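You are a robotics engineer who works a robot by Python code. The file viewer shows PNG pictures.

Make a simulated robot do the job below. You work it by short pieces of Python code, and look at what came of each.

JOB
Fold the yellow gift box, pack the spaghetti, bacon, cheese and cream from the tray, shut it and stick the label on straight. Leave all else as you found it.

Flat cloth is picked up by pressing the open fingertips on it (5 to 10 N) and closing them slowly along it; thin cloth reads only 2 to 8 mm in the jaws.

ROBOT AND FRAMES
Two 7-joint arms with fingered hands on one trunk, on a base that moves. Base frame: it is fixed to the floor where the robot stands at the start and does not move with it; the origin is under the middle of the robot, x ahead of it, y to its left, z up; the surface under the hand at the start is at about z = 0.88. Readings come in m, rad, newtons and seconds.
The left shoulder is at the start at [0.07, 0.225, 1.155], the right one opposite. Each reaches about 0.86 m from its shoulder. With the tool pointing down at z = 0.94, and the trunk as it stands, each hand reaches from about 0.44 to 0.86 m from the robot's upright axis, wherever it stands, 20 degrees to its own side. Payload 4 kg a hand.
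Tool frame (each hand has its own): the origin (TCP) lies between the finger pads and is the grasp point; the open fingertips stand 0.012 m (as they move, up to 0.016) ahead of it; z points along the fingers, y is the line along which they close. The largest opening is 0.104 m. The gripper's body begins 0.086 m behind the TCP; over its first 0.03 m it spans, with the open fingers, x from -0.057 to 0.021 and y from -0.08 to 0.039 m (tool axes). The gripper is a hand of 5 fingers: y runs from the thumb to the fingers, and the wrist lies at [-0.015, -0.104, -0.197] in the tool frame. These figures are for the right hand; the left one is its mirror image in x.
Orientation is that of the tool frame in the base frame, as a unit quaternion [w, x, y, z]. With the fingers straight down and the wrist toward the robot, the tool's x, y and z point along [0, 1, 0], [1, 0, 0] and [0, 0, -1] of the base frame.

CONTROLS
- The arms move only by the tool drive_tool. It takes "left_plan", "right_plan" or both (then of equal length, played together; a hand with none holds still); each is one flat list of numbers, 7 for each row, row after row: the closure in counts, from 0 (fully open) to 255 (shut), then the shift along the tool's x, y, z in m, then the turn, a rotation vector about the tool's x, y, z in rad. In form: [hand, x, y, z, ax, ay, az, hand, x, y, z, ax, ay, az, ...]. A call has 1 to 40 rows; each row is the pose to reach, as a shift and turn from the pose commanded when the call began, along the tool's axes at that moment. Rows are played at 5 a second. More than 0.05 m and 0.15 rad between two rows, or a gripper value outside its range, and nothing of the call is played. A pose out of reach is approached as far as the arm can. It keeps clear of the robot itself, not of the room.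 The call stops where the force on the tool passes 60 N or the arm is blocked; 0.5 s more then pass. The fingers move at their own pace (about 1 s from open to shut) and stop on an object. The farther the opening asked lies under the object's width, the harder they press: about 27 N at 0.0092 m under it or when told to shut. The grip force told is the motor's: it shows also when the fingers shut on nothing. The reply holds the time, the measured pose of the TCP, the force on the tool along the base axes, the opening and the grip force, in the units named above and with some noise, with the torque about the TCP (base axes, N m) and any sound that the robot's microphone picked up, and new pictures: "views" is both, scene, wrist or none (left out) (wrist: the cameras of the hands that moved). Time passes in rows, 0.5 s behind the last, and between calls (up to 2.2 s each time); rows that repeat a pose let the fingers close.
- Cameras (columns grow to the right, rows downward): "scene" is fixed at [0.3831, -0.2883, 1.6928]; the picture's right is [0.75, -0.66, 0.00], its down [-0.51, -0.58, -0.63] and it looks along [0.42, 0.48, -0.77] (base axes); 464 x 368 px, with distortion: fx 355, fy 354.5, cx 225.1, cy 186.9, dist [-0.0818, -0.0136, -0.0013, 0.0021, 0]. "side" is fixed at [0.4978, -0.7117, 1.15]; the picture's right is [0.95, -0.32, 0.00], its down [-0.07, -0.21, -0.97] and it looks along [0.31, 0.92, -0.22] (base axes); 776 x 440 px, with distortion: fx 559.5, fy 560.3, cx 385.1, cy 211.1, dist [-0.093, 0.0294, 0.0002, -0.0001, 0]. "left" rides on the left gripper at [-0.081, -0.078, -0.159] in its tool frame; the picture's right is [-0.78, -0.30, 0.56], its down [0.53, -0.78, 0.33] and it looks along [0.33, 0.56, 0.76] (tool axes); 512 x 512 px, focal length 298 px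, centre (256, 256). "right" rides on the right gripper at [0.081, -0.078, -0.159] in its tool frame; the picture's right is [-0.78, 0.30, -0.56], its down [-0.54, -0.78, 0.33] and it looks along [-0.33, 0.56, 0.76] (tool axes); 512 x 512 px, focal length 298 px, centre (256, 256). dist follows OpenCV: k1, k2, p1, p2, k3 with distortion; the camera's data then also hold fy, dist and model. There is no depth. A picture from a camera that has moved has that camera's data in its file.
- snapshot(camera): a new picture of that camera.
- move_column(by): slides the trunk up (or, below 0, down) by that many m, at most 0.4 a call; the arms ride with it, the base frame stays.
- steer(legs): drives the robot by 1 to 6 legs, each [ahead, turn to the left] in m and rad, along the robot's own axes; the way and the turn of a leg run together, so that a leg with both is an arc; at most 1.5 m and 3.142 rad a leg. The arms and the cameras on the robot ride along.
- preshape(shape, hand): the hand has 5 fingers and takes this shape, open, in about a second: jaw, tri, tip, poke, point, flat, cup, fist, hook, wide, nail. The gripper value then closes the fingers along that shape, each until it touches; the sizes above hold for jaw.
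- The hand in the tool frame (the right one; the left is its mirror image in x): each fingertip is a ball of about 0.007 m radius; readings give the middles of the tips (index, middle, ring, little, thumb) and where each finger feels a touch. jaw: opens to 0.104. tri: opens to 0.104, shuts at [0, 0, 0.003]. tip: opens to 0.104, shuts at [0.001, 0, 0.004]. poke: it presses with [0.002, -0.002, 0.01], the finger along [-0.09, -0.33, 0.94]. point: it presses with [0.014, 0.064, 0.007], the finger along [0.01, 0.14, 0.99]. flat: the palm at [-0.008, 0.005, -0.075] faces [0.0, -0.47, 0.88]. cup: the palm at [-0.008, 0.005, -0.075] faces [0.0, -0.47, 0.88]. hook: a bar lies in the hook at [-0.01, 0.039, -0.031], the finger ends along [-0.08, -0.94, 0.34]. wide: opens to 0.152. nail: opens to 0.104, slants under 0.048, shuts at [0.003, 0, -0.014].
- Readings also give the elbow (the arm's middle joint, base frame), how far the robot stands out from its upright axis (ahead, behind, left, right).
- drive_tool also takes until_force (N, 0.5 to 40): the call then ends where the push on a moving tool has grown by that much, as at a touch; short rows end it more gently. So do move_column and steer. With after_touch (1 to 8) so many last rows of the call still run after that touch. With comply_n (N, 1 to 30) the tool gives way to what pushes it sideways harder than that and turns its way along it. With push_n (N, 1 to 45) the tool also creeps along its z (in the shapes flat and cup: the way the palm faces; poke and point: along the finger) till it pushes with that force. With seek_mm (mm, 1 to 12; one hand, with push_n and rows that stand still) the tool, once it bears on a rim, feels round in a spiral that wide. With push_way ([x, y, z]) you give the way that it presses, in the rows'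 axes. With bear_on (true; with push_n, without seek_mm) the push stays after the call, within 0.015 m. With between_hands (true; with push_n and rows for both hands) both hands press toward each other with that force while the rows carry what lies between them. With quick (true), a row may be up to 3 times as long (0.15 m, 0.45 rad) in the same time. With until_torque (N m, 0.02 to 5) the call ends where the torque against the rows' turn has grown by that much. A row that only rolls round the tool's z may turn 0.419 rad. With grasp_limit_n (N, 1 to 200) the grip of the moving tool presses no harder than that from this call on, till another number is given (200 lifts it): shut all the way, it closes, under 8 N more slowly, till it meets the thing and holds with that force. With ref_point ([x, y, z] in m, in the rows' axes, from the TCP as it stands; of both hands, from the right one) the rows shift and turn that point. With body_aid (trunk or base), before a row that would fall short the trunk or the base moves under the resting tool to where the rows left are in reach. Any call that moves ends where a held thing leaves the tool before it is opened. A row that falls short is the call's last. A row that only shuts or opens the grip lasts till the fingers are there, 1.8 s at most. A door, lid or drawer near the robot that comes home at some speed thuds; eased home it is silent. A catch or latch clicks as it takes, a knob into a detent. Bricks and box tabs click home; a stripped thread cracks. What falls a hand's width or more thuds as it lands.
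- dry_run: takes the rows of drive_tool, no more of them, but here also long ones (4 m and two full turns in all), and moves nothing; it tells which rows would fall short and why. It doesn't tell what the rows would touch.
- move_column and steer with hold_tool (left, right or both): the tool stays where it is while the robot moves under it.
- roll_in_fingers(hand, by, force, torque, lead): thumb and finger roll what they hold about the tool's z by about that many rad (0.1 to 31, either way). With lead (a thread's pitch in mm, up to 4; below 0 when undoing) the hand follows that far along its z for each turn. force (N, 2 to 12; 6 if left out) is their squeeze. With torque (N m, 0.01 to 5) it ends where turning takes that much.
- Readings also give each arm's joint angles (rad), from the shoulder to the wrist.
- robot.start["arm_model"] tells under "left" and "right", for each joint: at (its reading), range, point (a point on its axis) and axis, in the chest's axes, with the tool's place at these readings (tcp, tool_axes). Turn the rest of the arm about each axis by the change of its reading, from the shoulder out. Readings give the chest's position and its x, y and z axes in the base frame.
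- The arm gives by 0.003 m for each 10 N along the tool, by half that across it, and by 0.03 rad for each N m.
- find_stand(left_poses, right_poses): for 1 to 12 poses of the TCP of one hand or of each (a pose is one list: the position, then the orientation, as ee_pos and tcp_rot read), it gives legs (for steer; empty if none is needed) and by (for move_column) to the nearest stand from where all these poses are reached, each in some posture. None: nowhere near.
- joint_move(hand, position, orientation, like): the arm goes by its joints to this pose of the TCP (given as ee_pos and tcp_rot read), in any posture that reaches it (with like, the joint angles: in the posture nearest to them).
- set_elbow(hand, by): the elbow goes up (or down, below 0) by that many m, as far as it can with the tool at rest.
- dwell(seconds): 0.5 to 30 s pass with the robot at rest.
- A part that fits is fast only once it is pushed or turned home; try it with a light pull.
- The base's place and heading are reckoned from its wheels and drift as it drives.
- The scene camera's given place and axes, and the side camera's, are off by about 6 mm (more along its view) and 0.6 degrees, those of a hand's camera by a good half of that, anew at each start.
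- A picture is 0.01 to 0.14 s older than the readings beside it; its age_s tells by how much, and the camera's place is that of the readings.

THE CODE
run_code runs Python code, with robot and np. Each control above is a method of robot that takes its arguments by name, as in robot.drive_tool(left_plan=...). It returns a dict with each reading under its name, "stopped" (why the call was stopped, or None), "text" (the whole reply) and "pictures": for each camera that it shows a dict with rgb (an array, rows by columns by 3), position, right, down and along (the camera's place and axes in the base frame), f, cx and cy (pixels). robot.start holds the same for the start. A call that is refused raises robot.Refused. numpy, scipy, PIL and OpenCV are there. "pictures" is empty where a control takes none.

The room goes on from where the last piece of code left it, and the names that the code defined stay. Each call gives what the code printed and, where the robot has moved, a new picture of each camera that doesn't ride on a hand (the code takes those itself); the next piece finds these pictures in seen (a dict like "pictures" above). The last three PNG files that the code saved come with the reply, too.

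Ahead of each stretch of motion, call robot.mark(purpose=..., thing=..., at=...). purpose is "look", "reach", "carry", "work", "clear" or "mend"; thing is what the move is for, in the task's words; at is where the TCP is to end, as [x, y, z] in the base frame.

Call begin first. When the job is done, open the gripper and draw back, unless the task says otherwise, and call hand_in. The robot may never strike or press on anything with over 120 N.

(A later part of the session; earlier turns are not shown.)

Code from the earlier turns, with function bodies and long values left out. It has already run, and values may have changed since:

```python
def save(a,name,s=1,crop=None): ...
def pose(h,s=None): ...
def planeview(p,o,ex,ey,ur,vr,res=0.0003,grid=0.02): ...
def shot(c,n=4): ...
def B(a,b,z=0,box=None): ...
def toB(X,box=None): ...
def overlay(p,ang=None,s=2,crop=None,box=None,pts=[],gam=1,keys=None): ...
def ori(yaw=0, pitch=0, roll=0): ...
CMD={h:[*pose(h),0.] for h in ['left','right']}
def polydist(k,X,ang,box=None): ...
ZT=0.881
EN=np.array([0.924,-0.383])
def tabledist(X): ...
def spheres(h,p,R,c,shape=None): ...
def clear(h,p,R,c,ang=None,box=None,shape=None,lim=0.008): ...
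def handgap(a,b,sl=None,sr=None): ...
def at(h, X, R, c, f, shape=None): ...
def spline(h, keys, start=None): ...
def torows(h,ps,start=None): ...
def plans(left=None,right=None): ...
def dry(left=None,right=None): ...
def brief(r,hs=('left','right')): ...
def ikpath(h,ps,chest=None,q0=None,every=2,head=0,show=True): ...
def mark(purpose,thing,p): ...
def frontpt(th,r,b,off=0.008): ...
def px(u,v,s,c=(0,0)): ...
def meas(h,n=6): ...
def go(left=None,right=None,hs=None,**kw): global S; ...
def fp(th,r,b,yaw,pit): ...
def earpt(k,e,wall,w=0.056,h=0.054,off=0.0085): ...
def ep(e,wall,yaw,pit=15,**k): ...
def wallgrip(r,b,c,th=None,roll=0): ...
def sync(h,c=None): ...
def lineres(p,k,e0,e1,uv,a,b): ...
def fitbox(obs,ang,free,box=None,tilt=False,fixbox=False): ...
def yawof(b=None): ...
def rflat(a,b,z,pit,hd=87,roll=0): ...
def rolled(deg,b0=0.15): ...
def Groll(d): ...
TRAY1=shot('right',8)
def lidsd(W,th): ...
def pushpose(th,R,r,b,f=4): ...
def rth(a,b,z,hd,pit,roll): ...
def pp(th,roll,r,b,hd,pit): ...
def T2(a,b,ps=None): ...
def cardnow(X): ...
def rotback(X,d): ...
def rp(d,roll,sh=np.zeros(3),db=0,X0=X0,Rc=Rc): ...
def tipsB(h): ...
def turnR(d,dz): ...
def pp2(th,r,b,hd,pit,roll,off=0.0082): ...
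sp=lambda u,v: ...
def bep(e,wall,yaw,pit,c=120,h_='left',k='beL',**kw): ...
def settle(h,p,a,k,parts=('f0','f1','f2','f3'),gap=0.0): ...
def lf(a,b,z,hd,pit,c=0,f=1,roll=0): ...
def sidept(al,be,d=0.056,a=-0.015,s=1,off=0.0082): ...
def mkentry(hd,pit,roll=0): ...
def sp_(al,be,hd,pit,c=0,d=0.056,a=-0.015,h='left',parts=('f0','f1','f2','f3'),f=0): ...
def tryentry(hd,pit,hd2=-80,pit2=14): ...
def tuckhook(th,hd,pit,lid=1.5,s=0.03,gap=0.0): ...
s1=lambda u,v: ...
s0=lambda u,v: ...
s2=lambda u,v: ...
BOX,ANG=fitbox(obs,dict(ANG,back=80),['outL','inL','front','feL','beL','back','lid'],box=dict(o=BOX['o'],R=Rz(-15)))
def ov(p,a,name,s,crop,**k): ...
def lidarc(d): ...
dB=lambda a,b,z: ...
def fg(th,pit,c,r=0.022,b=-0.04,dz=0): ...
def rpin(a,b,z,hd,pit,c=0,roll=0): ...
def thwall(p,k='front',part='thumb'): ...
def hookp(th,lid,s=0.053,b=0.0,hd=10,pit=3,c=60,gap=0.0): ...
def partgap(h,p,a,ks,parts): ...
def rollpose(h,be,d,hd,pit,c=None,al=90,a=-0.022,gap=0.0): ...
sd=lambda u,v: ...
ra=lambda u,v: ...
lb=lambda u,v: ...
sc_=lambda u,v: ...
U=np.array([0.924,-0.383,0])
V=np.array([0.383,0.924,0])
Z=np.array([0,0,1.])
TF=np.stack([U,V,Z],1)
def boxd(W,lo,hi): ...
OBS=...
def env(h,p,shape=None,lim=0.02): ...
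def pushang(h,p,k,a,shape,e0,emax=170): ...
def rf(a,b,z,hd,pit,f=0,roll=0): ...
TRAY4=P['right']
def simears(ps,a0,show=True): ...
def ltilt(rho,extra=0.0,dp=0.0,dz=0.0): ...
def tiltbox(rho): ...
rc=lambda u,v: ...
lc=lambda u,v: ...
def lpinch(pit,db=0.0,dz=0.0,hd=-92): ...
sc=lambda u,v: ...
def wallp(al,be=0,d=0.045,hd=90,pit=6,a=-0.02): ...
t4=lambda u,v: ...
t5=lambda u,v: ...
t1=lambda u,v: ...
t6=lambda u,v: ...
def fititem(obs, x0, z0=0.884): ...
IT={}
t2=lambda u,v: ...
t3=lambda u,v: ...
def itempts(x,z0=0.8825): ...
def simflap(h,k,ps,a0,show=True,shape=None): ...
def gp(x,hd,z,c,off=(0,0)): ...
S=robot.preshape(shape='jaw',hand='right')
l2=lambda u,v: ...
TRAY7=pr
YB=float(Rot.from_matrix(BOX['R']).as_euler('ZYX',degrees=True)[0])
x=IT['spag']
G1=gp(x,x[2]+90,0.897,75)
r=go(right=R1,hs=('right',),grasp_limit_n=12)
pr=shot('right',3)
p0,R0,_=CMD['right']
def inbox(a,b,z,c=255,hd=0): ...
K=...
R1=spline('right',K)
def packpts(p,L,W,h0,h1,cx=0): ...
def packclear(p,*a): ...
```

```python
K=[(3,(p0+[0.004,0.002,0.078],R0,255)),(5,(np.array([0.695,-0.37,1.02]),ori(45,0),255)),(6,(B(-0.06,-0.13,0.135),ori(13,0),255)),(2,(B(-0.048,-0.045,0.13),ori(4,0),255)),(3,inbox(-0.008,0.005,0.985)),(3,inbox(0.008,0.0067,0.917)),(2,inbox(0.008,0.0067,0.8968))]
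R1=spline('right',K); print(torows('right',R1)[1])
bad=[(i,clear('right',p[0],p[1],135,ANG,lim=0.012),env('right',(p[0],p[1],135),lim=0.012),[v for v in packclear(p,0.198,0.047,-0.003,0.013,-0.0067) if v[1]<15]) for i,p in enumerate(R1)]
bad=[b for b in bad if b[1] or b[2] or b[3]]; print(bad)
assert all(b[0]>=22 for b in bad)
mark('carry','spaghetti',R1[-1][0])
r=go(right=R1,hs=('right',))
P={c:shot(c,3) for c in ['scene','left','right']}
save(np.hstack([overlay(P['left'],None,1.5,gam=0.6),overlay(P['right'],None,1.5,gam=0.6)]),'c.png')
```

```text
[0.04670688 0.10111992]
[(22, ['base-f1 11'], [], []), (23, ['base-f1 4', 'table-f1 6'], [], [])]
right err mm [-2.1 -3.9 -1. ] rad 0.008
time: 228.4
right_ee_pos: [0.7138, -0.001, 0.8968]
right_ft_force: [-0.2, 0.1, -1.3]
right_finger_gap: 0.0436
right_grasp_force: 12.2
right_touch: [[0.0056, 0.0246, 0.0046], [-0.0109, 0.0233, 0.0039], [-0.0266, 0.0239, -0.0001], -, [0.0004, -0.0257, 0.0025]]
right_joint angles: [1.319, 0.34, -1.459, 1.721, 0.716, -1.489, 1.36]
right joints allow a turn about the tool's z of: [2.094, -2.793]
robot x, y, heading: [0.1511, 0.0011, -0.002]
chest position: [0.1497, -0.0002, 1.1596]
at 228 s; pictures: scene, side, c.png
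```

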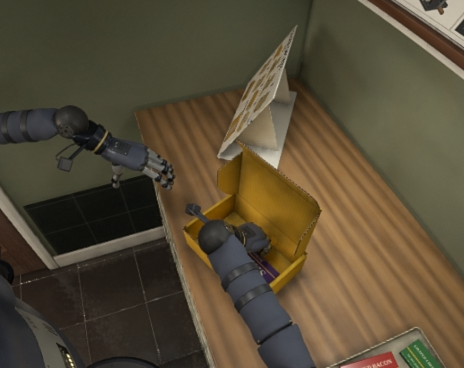

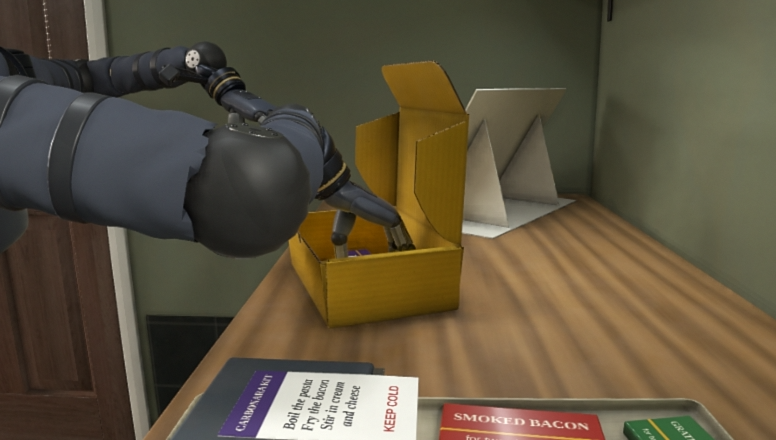

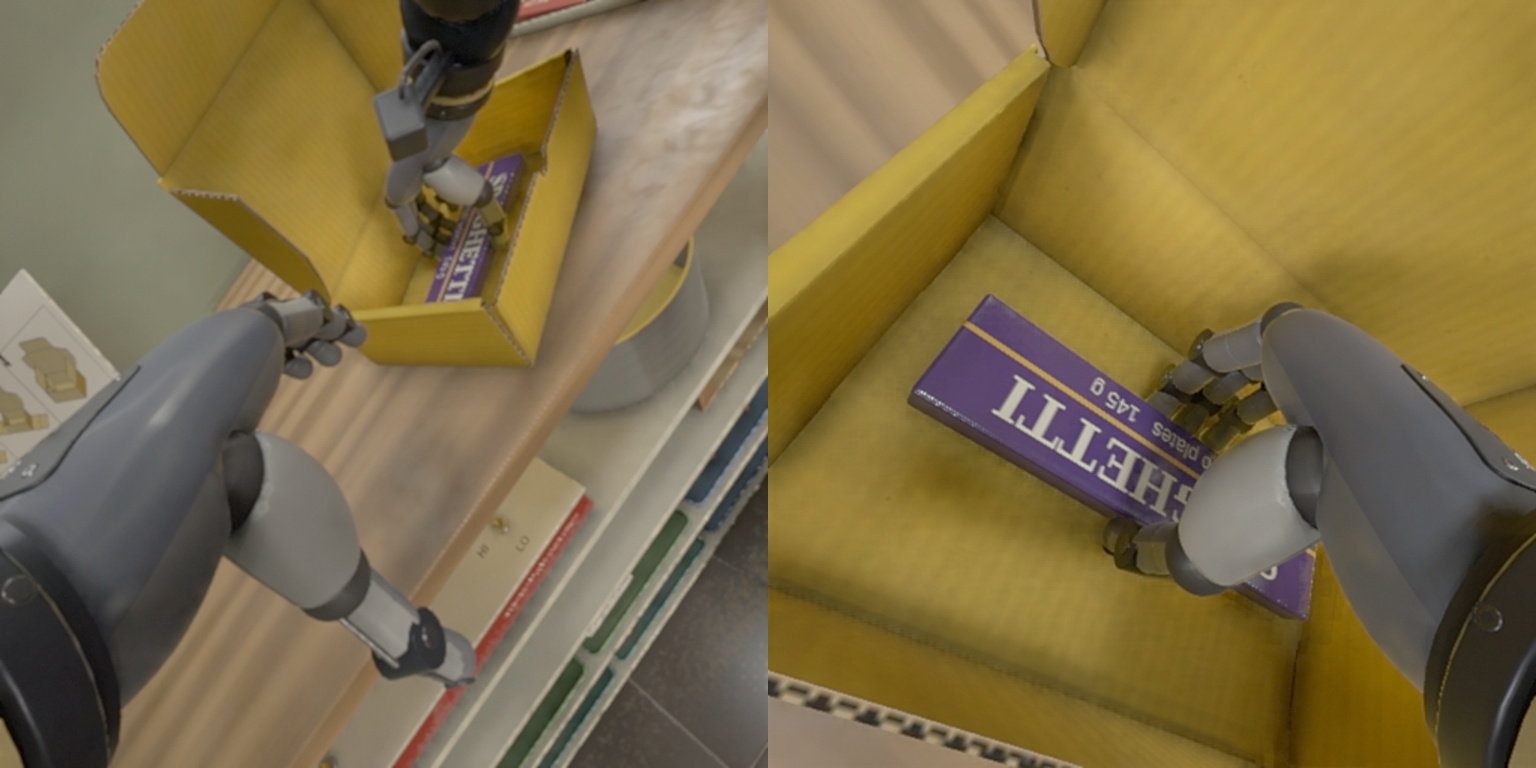

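```python
def tv(p,z,ur=(0.72,0.98),vr=(0.02,0.18)): return planeview(p,[0,0,z],U,-V,ur,vr,res=0.00022,grid=0.02)
save(tv(TRAY1,0.893),'a.png'); save(tv(TRAY4,0.893),'b.png'); save(tv(TRAY7,0.893),'c.png')
print(itempts(IT['bacon'])[:4]@TF, itempts(IT['cheese'])[:4]@TF)
for p in (TRAY1,TRAY4,TRAY7): print(p['position']@TF)
```

```text
[[ 0.74778227 -0.10780766  0.89275306]
 [ 0.87229018 -0.12150021  0.89275306]
 [ 0.87855471 -0.06453613  0.89275306]
 [ 0.7540468  -0.05084358  0.89275306]] [[ 0.90917929 -0.15673355  0.89304057]
 [ 0.96724143 -0.14779887  0.89304057]
 [ 0.95448148 -0.06487821  0.89304057]
 [ 0.89641934 -0.07381289  0.89304057]]
[ 0.76578434 -0.12342328  1.02850927]
[ 0.78057369 -0.14772229  1.1544093 ]
[ 0.75857869 -0.28397257  1.13008266]
at 228 s; pictures: a.png, b.png, c.png
```

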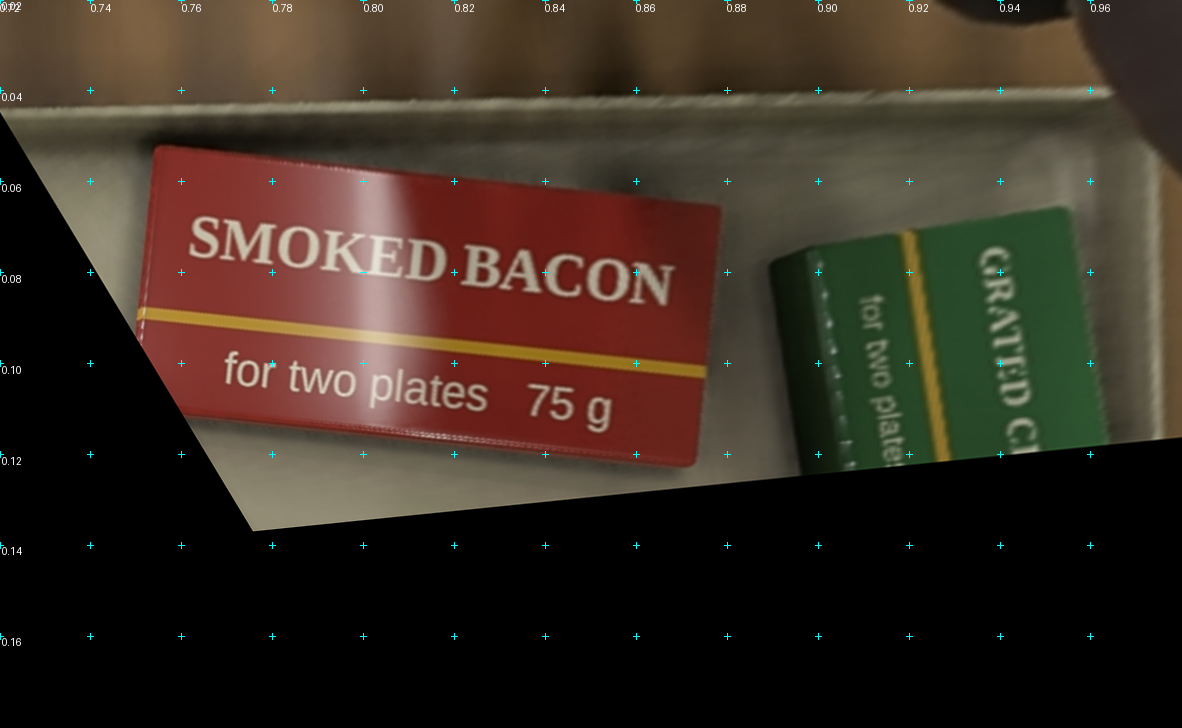

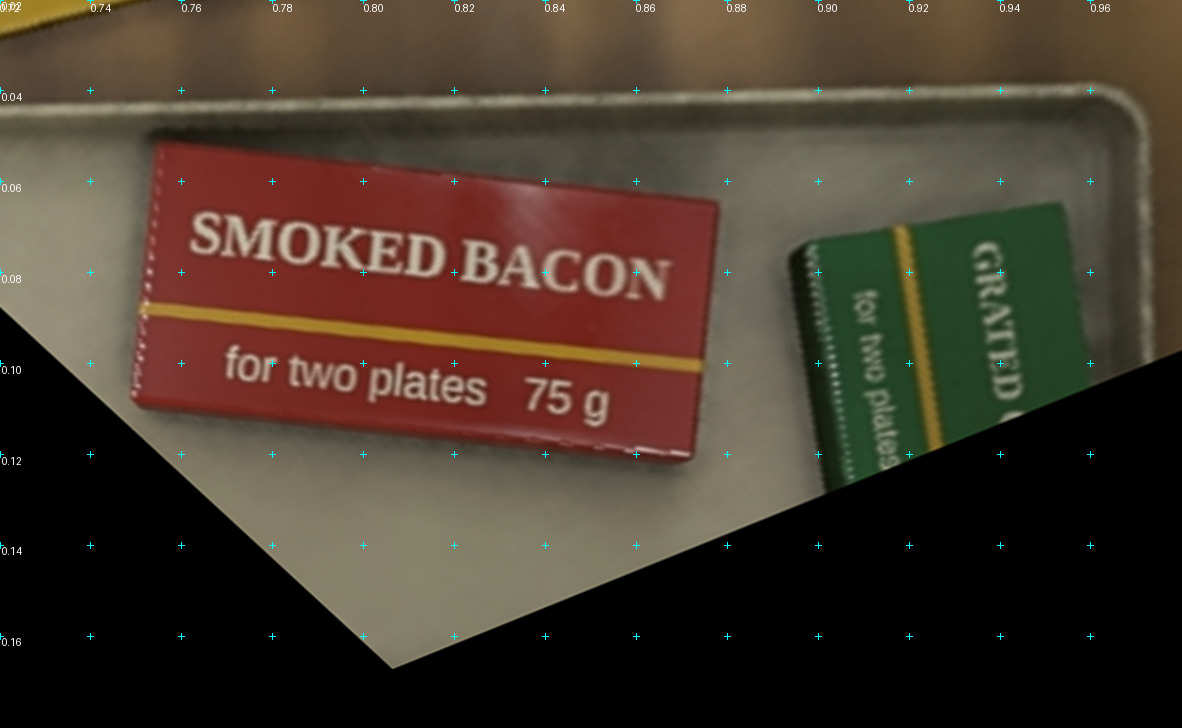

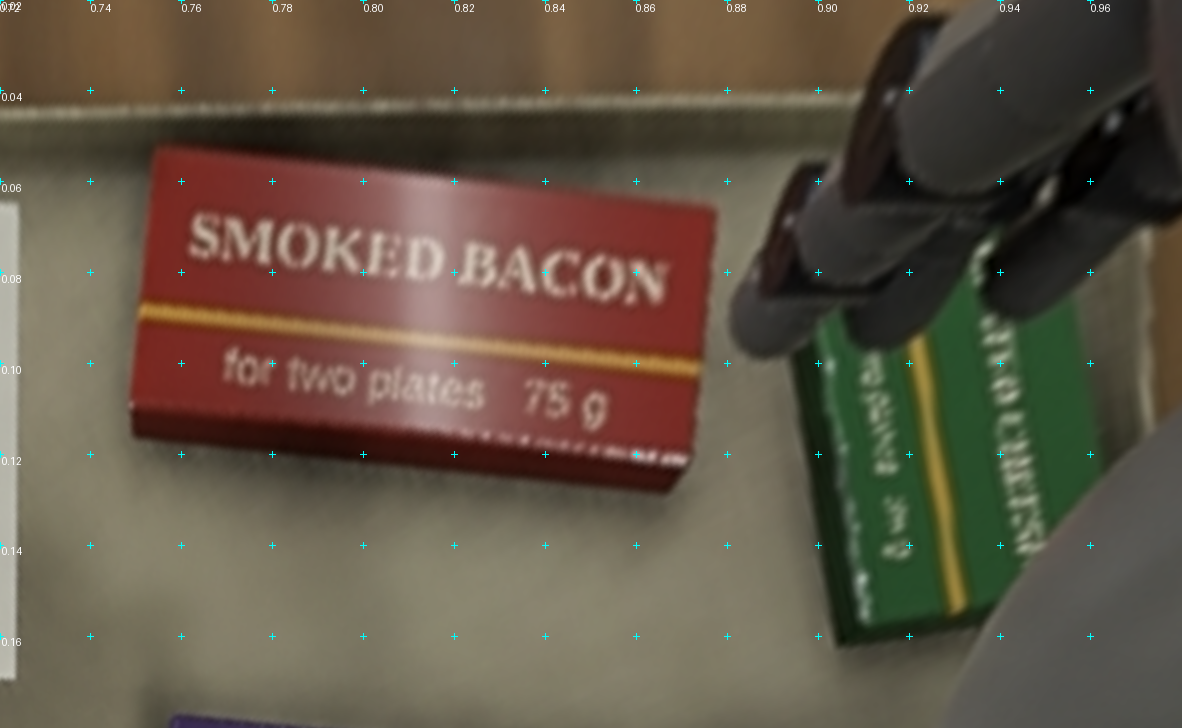

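```python
ERR=np.array([-0.004,-0.003,-0.001])
p0,R0,_=CMD['right']
def tuv(u,v,z): return U*u+V*v+Z*z
def fing(u,v,z,hd,c,err=ERR): p=at('right',tuv(u,v,z),ori(hd,0),c,1); return (p[0]-err,p[1],p[2])
HB=fing(0.852,-0.0525,0.915,66,75)
R1=[(p0+[0,0,-0.0015],R0,255),(p0+[0,0,-0.0015],R0,100)]
mark('clear','spaghetti',p0+[0,0,0.1])
K=[(3,(p0+dB(-0.008,0,0.075),R0,90)),(3,(B(-0.055,-0.045,0.125),ori(5,0),85)),(2,(B(-0.066,-0.125,0.13),ori(16,0),80)),(6,(np.array([0.70,-0.33,1.0]),ori(52,0),75)),(3,(HB[0]+[-0.004,0.004,0.035],ori(64,0),75)),(2,HB)]
R1+=spline('right',K,R1[-1]); print(torows('right',R1)[1])
bad=[(i,clear('right',*p,ANG,lim=0.010),env('right',p,lim=0.015)) for i,p in enumerate(R1[2:])]; bad=[b for b in bad if b[1] or b[2]]; print(bad)
```

```text
[0.04310662 0.11240823]
[]
at 228 s; pictures: none, as the robot has not moved
```

```python
mark('reach','bacon',HB[0])
r=go(right=R1,hs=('right',))
P={c:shot(c,3) for c in ['scene','right']}
p_,R_=pose('right'); tp=p_+np.array(S['right_fingertips'])@R_.T; print(np.round(tp@TF,4))
save(overlay(P['right'],None,2,gam=0.7,pts=list(itempts(IT['bacon']))+[np.r_[t[:2],0.893] for t in tp]),'a.png')
save(tv(P['right'],0.893),'b.png')
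ov(P['scene'],ANG,'c.png',4,(150,110,400,368),gam=0.6)
```

```text
right err mm [-2.  -4.8  0.1] rad 0.003
time: 233.8
right_ee_pos: [0.7413, -0.4121, 0.9201]
right_ft_force: [-0.3, -0.1, 0.3]
right_finger_gap: 0.0716
right_grasp_force: 0.1
right_joint angles: [1.227, 1.002, -1.094, 1.049, 1.918, -1.382, -1.194]
right joints allow a turn about the tool's z of: [4.014, -0.698]
robot x, y, heading: [0.1511, 0.0011, -0.002]
chest position: [0.1495, -0.0003, 1.1593]
[[ 0.8381 -0.0539  0.916 ]
 [ 0.8556 -0.0544  0.9169]
 [ 0.8717 -0.0536  0.9203]
 [ 0.8862 -0.0557  0.9323]
 [ 0.8414 -0.1416  0.9178]]
at 234 s; pictures: scene, side, a.png, b.png, c.png
```

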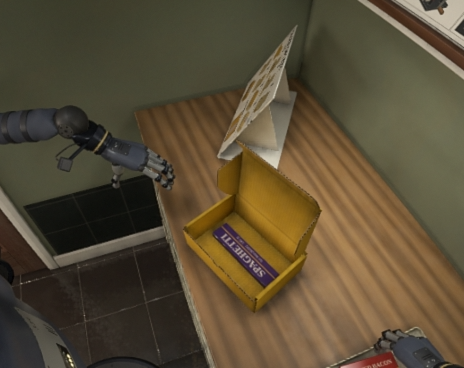

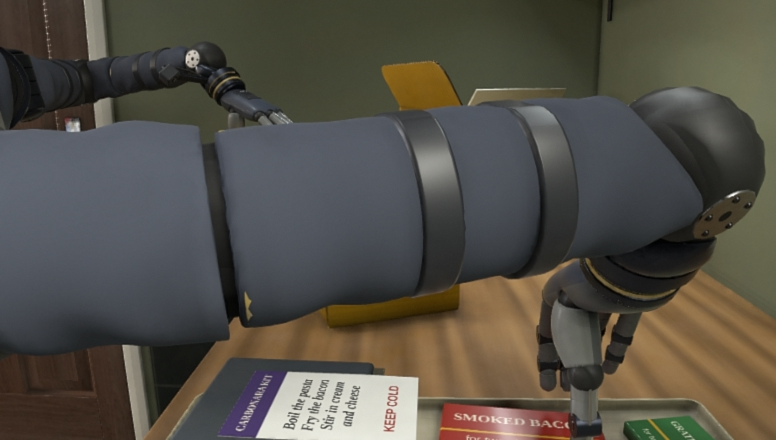

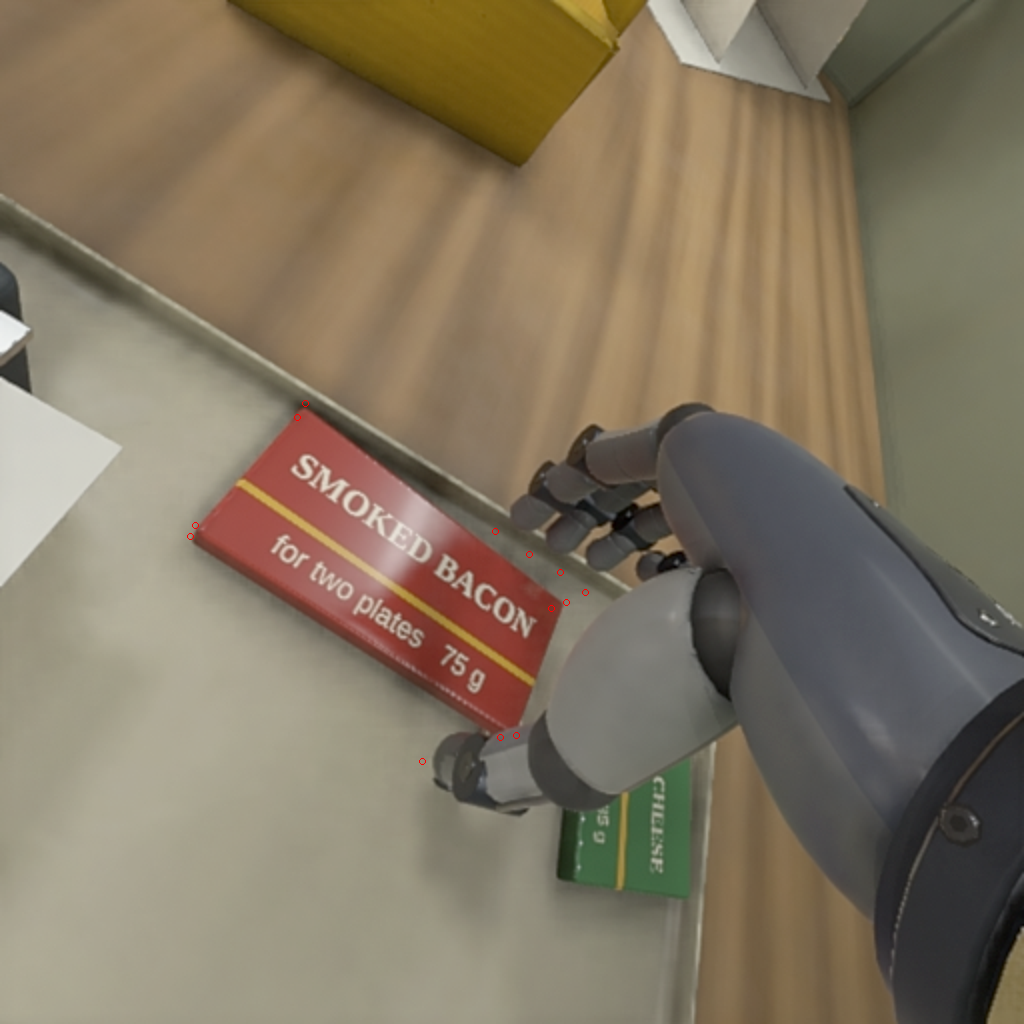

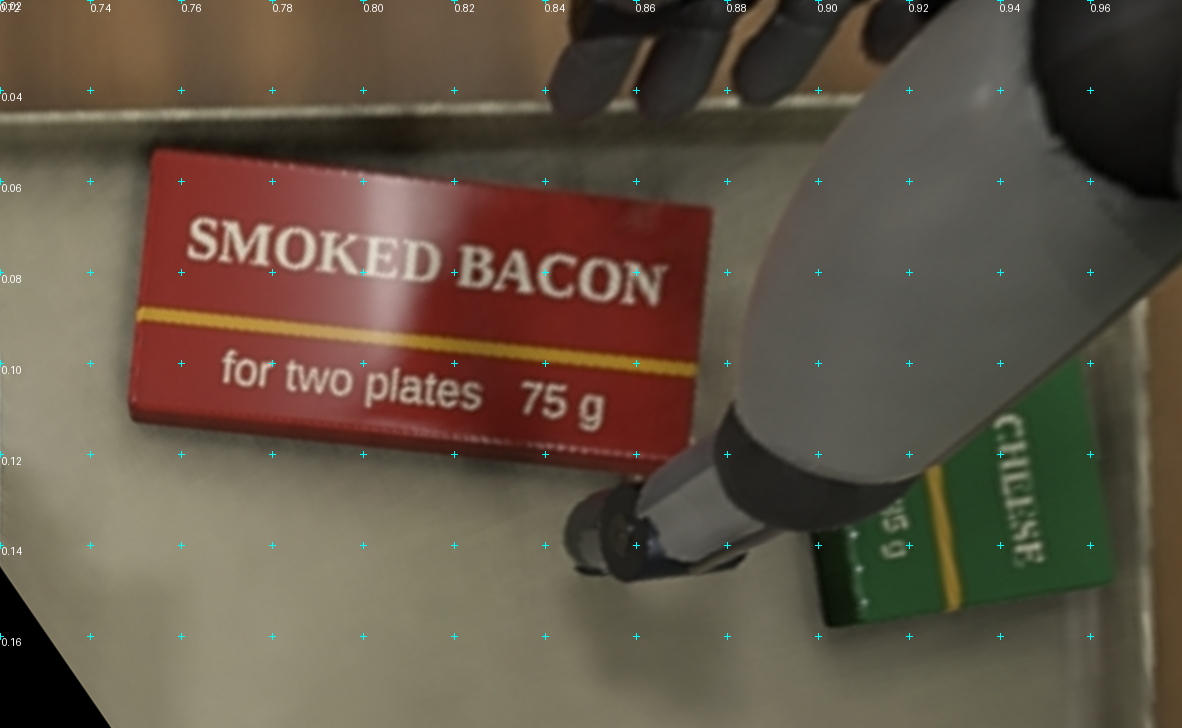

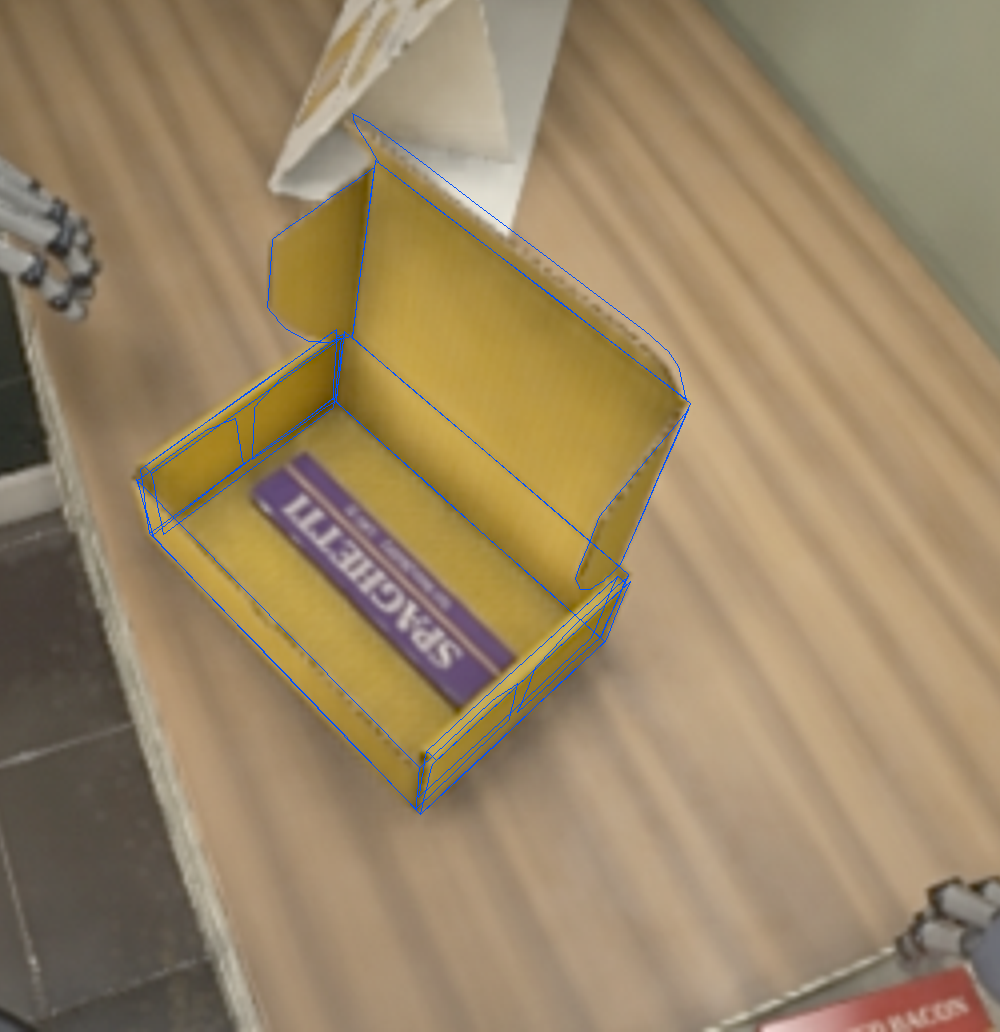

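```python
import inspect
pr=shot('right'); ps_=shot('scene'); pd_=shot('side')
save(pr['rgb'],'r.png',2); save(ps_['rgb'],'s.png',2.5); save(pd_['rgb'],'d.png',1.6)
```

```text
at 234 s; pictures: r.png, s.png, d.png
```

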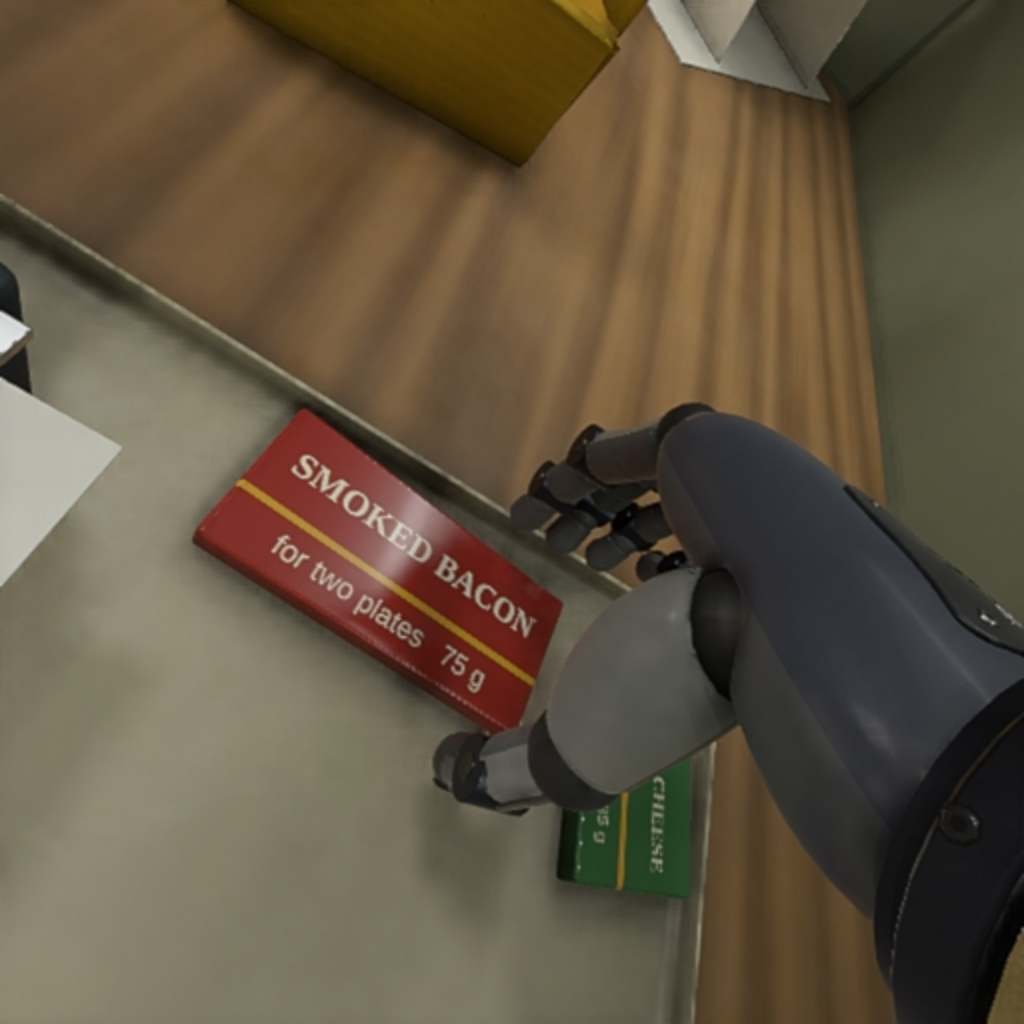

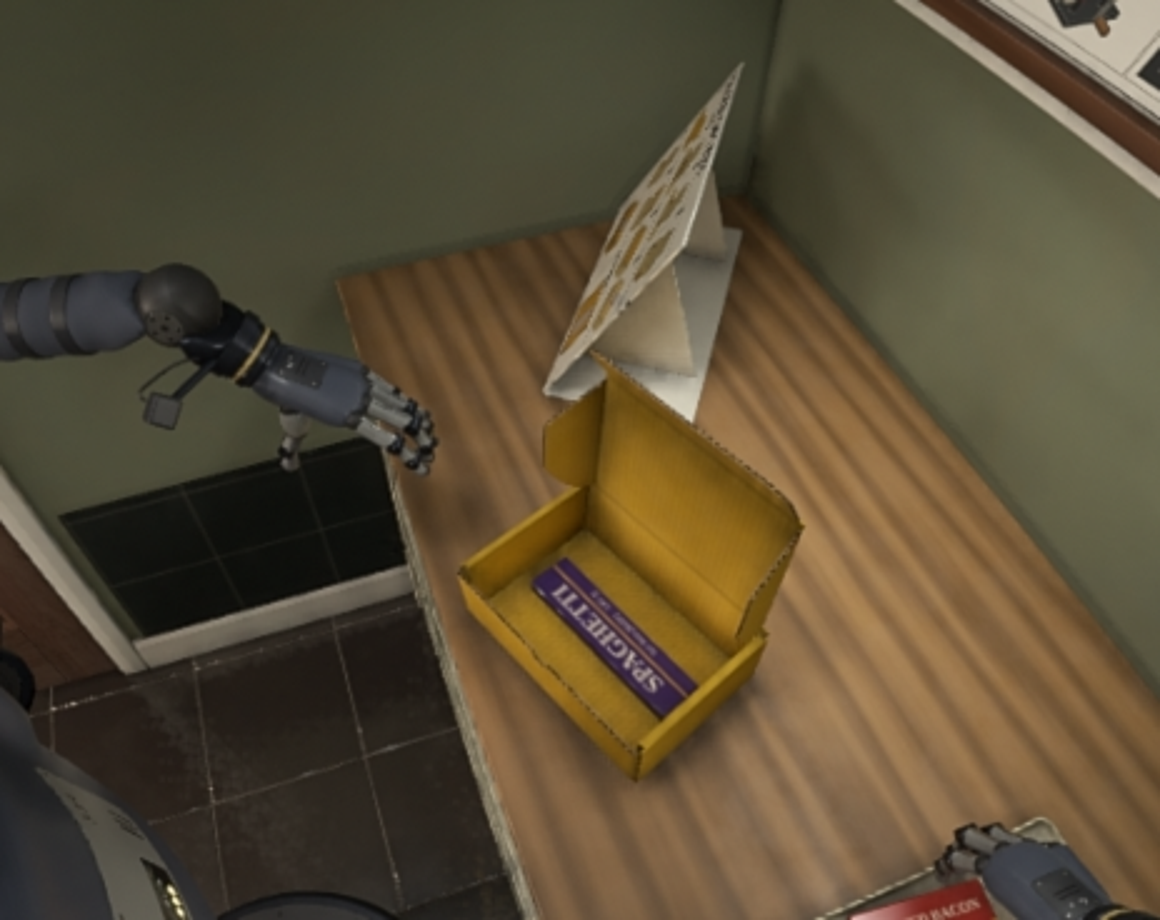

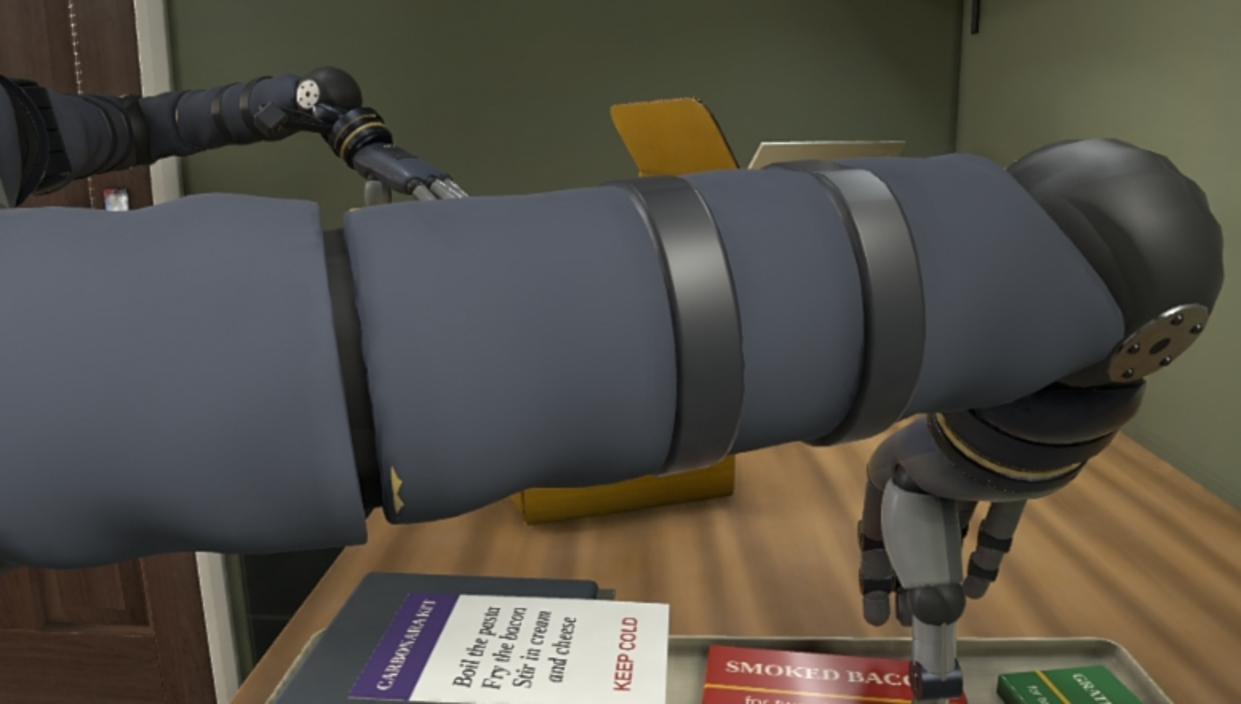

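```python
p0,R0,c0=CMD['right']
pg=p0-0.003*U+0.001*V; pg[2]=0.8958
mark('reach','bacon',pg)
ps=spline('right',[(4,(pg,R0,c0))])
r=go(right=ps,hs=('right',),until_force=5)
print(r['stopped']); print(np.round(np.array(S['right_ft_force']),1))
pr=shot('right'); save(pr['rgb'],'r.png',2)
```

```text
right err mm [-4.  -4.7  3.7] rad 0.005
time: 235.2
right_ee_pos: [0.7369, -0.4099, 0.8995]
right_ft_force: [1.3, -1.2, 2.5]
right_finger_gap: 0.0711
right_grasp_force: 0.1
right_touch: [-, [-0.0111, 0.0522, 0.0029], -, -, -]
right_joint angles: [1.175, 1.007, -1.087, 1.065, 1.922, -1.339, -1.21]
right joints allow a turn about the tool's z of: [4.014, -0.698]
robot x, y, heading: [0.1511, 0.0011, -0.002]
chest position: [0.1472, -0.0009, 1.1575]
None
[ 1.3 -1.2  2.5]
at 235 s; pictures: scene, side, r.png
```

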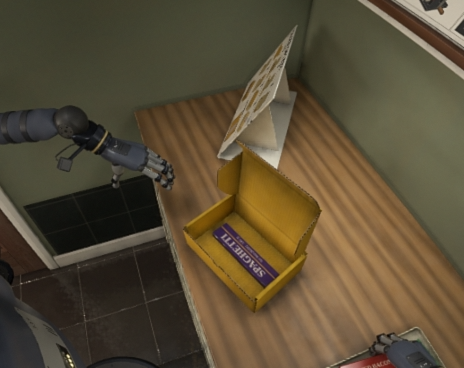

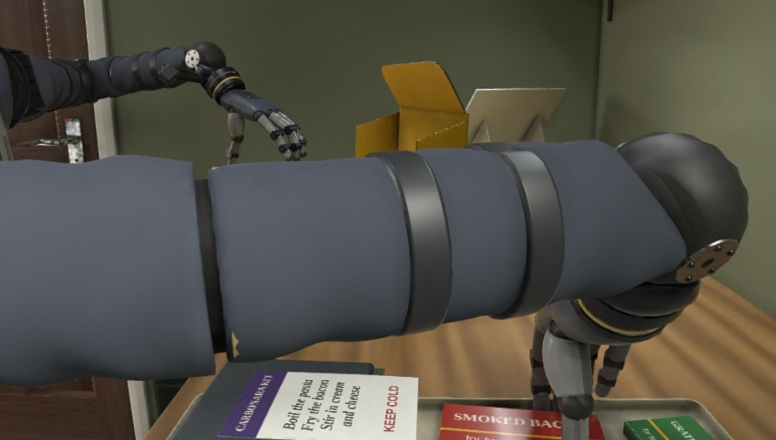

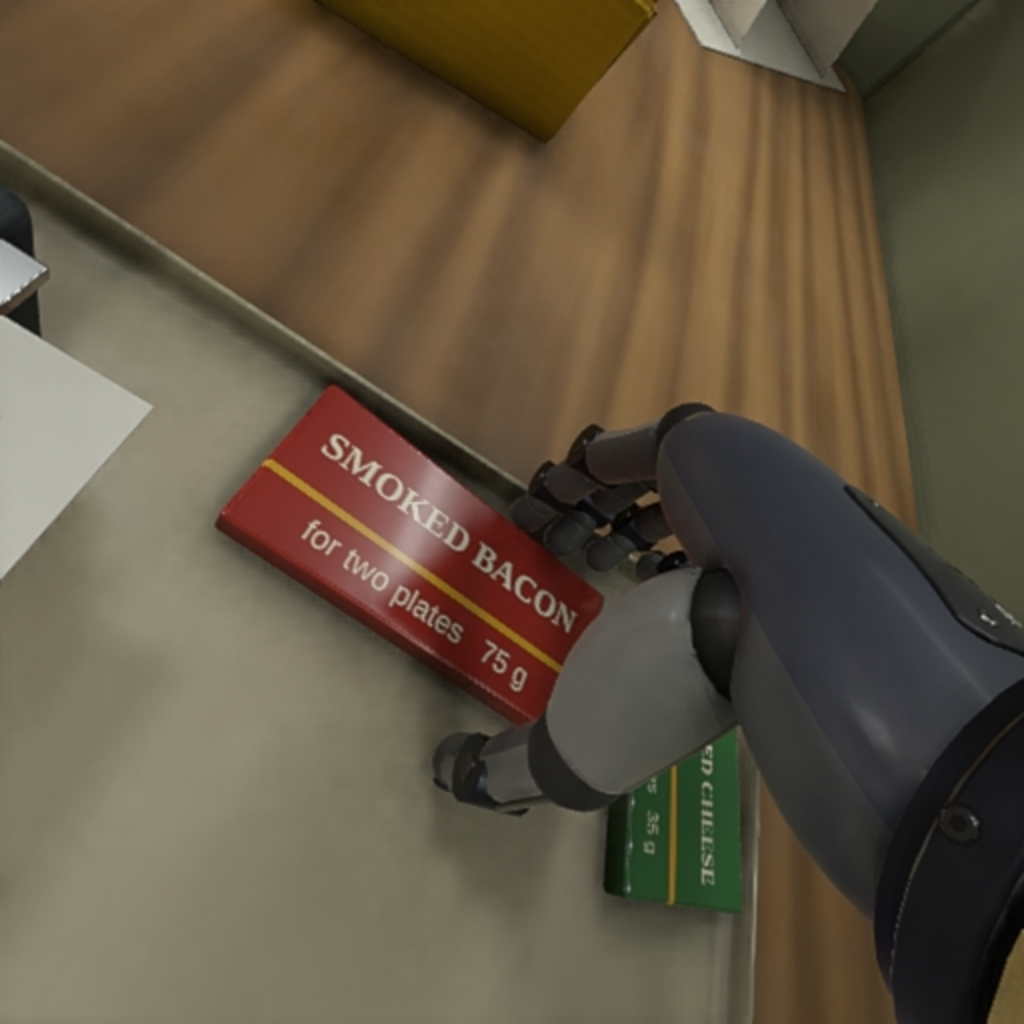

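```python
p0,R0,c0=CMD['right']
p1=p0-0.0018*V; p1[2]=0.895
mark('reach','bacon',p1)
r=go(right=[(p1,R0,c0),(p1,R0,c0)],hs=('right',))
print(np.round(np.array(S['right_fingertips']),4))
pr=shot('right'); save(pr['rgb'],'r.png',4,(190,200,370,420))
```

```text
right err mm [-3.8 -5.1  2.1] rad 0.006
time: 236.0
right_ee_pos: [0.7364, -0.412, 0.8971]
right_ft_force: [-0.9, -1.6, 3.4]
right_finger_gap: 0.0712
right_grasp_force: 0.1
right_touch: [-, [-0.0106, 0.0524, 0.0029], -, -, -]
right_joint angles: [1.171, 1.009, -1.086, 1.065, 1.923, -1.337, -1.213]
right joints allow a turn about the tool's z of: [4.014, -0.698]
robot x, y, heading: [0.1511, 0.0011, -0.002]
chest position: [0.1471, -0.0008, 1.1574]
[[ 0.0061  0.0442  0.0043]
 [-0.011   0.0432  0.004 ]
 [-0.0278  0.044  -0.0002]
 [-0.0423  0.0423 -0.0122]
 [ 0.0002 -0.0448  0.0022]]
at 236 s; pictures: scene, side, r.png
```

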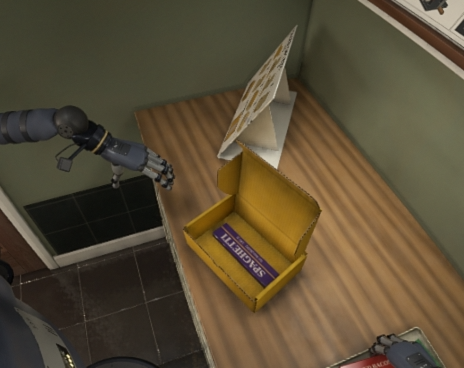

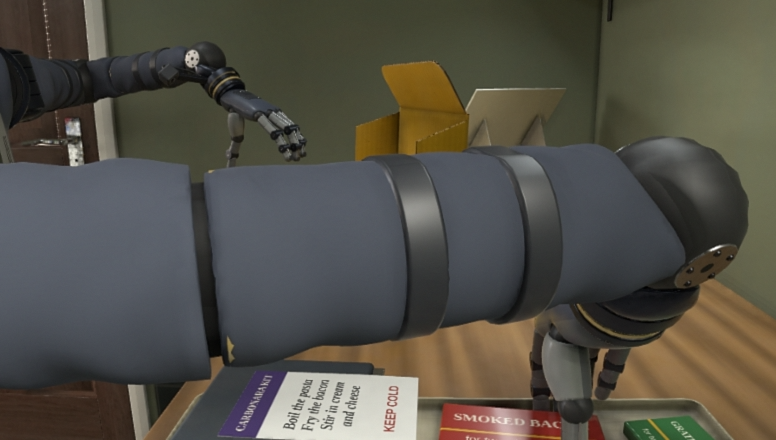

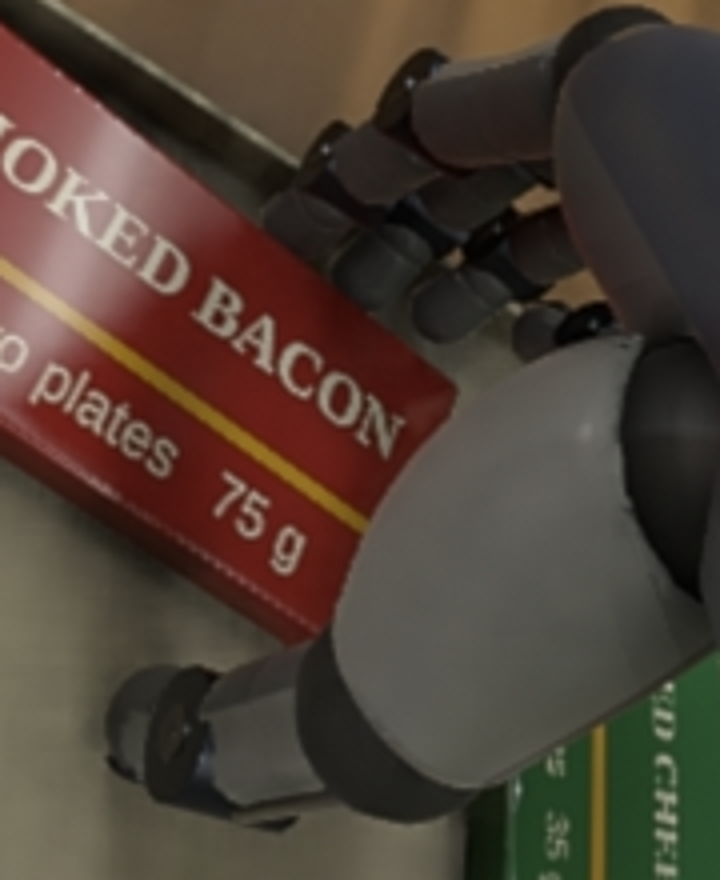

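```python
p0,R0,c0=CMD['right']
p1=p0-0.002*V; p1[2]=0.8948
p2=p0-0.004*V; p2[2]=0.8948
r=go(right=[(p1,R0,85),(p2,R0,98),(p2,R0,115),(p2,R0,255),(p2,R0,255)],hs=('right',),grasp_limit_n=12)
print(np.round(np.array(S['right_fingertips']),4))
pr=shot('right'); save(pr['rgb'],'r.png',3,(90,170,390,440))
```

```text
right err mm [-4.2 -4.8  1.2] rad 0.005
time: 237.5
right_ee_pos: [0.7345, -0.4154, 0.896]
right_ft_force: [0.0, -0.6, 0.3]
right_mean force: [0.33, 0.17, 0.17]
right_finger_gap: 0.053
right_grasp_force: 12.0
right_touch: [[0.0068, 0.0314, 0.0041], [-0.0105, 0.0302, 0.0039], [-0.027, 0.0276, 0.0001], -, [0.0, -0.0279, 0.0036]]
right_joint angles: [1.171, 1.012, -1.086, 1.061, 1.92, -1.342, -1.218]
right joints allow a turn about the tool's z of: [4.014, -0.698]
robot x, y, heading: [0.1511, 0.0011, -0.002]
chest position: [0.1477, -0.0009, 1.1574]
[[ 0.0063  0.0357  0.004 ]
 [-0.0101  0.0357  0.0043]
 [-0.0279  0.0328  0.0004]
 [-0.0414  0.0311 -0.0128]
 [ 0.0007 -0.033   0.0031]]
at 238 s; pictures: scene, side, r.png
```

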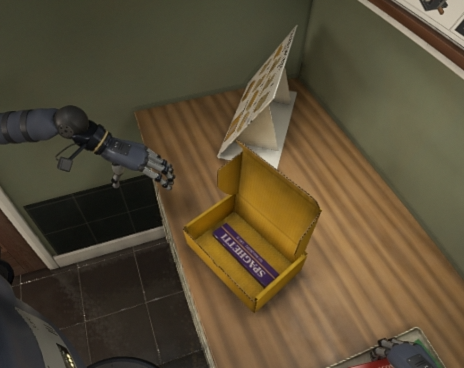

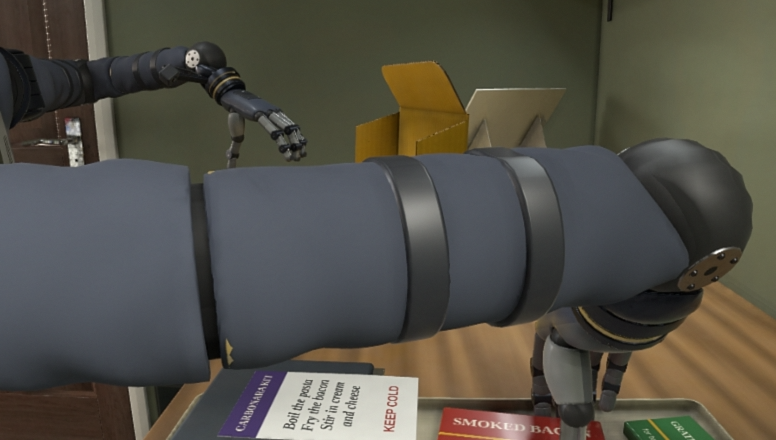

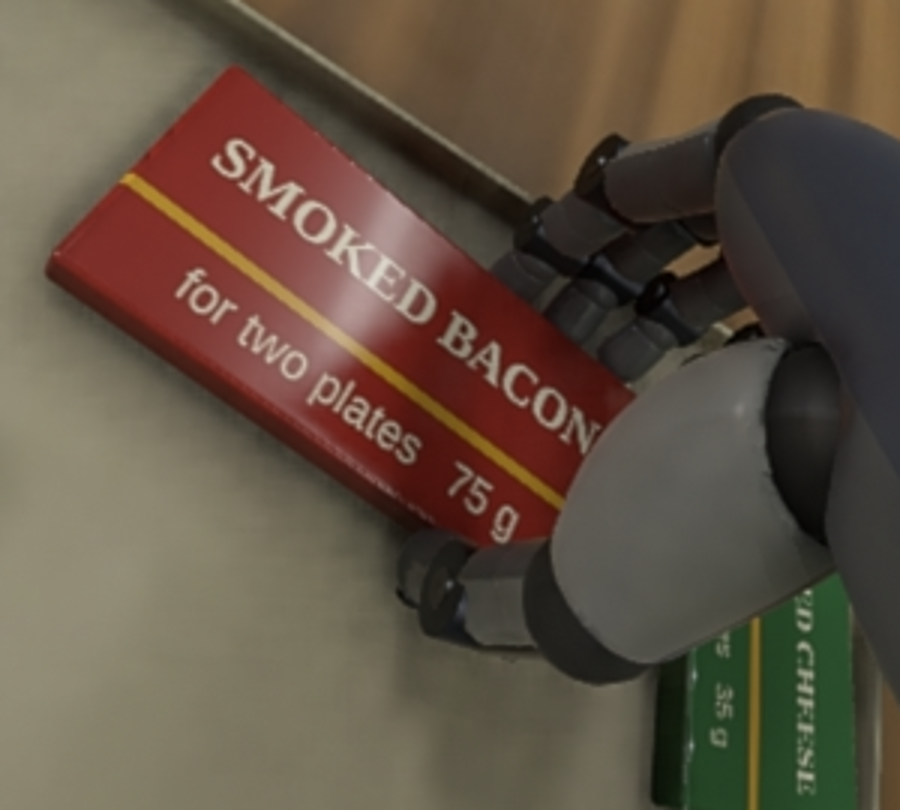

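```python
p0,R0,c0=CMD['right']
def inb(a,b,z,c=255,hd=0): return inbox(a,b,z,c,hd)
keysB=[(3,(p0+np.array([0,0,0.05])+0.004*U+0.008*V,R0,255)),
 (4,(np.array([0.735,-0.345,1.015]),ori(52,0),255)),
 (5,(B(-0.045,-0.16,0.138),ori(YB+20,0),255)),
 (3,(B(-0.048,-0.055,0.135),ori(YB+8,0),255)),
 (3,(B(-0.02,-0.002,0.10),ori(YB+4,0),255)),
 (3,inb(0.007,0.003,0.935,255,4))]
psB=spline('right',keysB)
for i,p in enumerate(psB):
    print(i,np.round(toB(p[0]),3),clear('right',*p,lim=0.012),env('right',p),packclear(p,0.125,0.06,0.0,0.014,0.027))
print(torows('right',psB)[1])
pf=inb(0.007,0.003,0.912,255,4)
for c in (115,95,85): print(c,clear('right',pf[0],pf[1],c,lim=0.015))
```

```text
0 [ 0.031 -0.405  0.024] [] ['tray-f0 12'] []
1 [ 0.034 -0.403  0.043] [] [] []
2 [ 0.035 -0.4    0.063] [] [] []
3 [ 0.034 -0.393  0.083] [] [] []
4 [ 0.032 -0.379  0.105] [] [] []
5 [ 0.029 -0.361  0.124] [] [] []
6 [ 0.025 -0.34   0.133] [] [] []
7 [ 0.016 -0.314  0.135] [] [] []
8 [-0.001 -0.279  0.136] [] [] []
9 [-0.021 -0.239  0.137] [] [] []
10 [-0.037 -0.198  0.138] [] [] []
11 [-0.045 -0.16   0.138] [] [] []
12 [-0.047 -0.122  0.138] [] [] []
13 [-0.048 -0.085  0.137] [] [] []
14 [-0.048 -0.055  0.135] [] [] []
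15 [-0.043 -0.032  0.128] [] [] []
16 [-0.031 -0.012  0.115] [] [] []
17 [-0.02  -0.002  0.1  ] [] [] []
18 [-0.009  0.001  0.083] [] [] []
19 [0.002 0.003 0.065] [] [] []
20 [0.009 0.004 0.054] [] [] []
[0.04434171 0.12328908]
115 ['back-f1 12', 'lid-f2 14']
95 ['back-f1 10', 'lid-f1 12']
85 ['back-f1 10', 'lid-f1 11']
at 238 s; pictures: none, as the robot has not moved
```

```python
ok=True
for i,p in enumerate(psB):
    c=clear('right',p[0],p[1],115,lim=0.010)
    if c: print(i,c)
    if any(int(s.split()[-1])<6 for s in c): ok=False
if ok:
    mark('carry','bacon',pf[0])
    r=go(right=psB,hs=('right',))
    print(r['stopped'],np.round(toB(pose('right')[0]),4))
    pr=shot('right'); save(pr['rgb'],'r.png',2); pl=shot('left'); save(pl['rgb'],'l.png',2)
```

```text
12 ['dfR-f1 4']
at 238 s; pictures: none, as the robot has not moved
```

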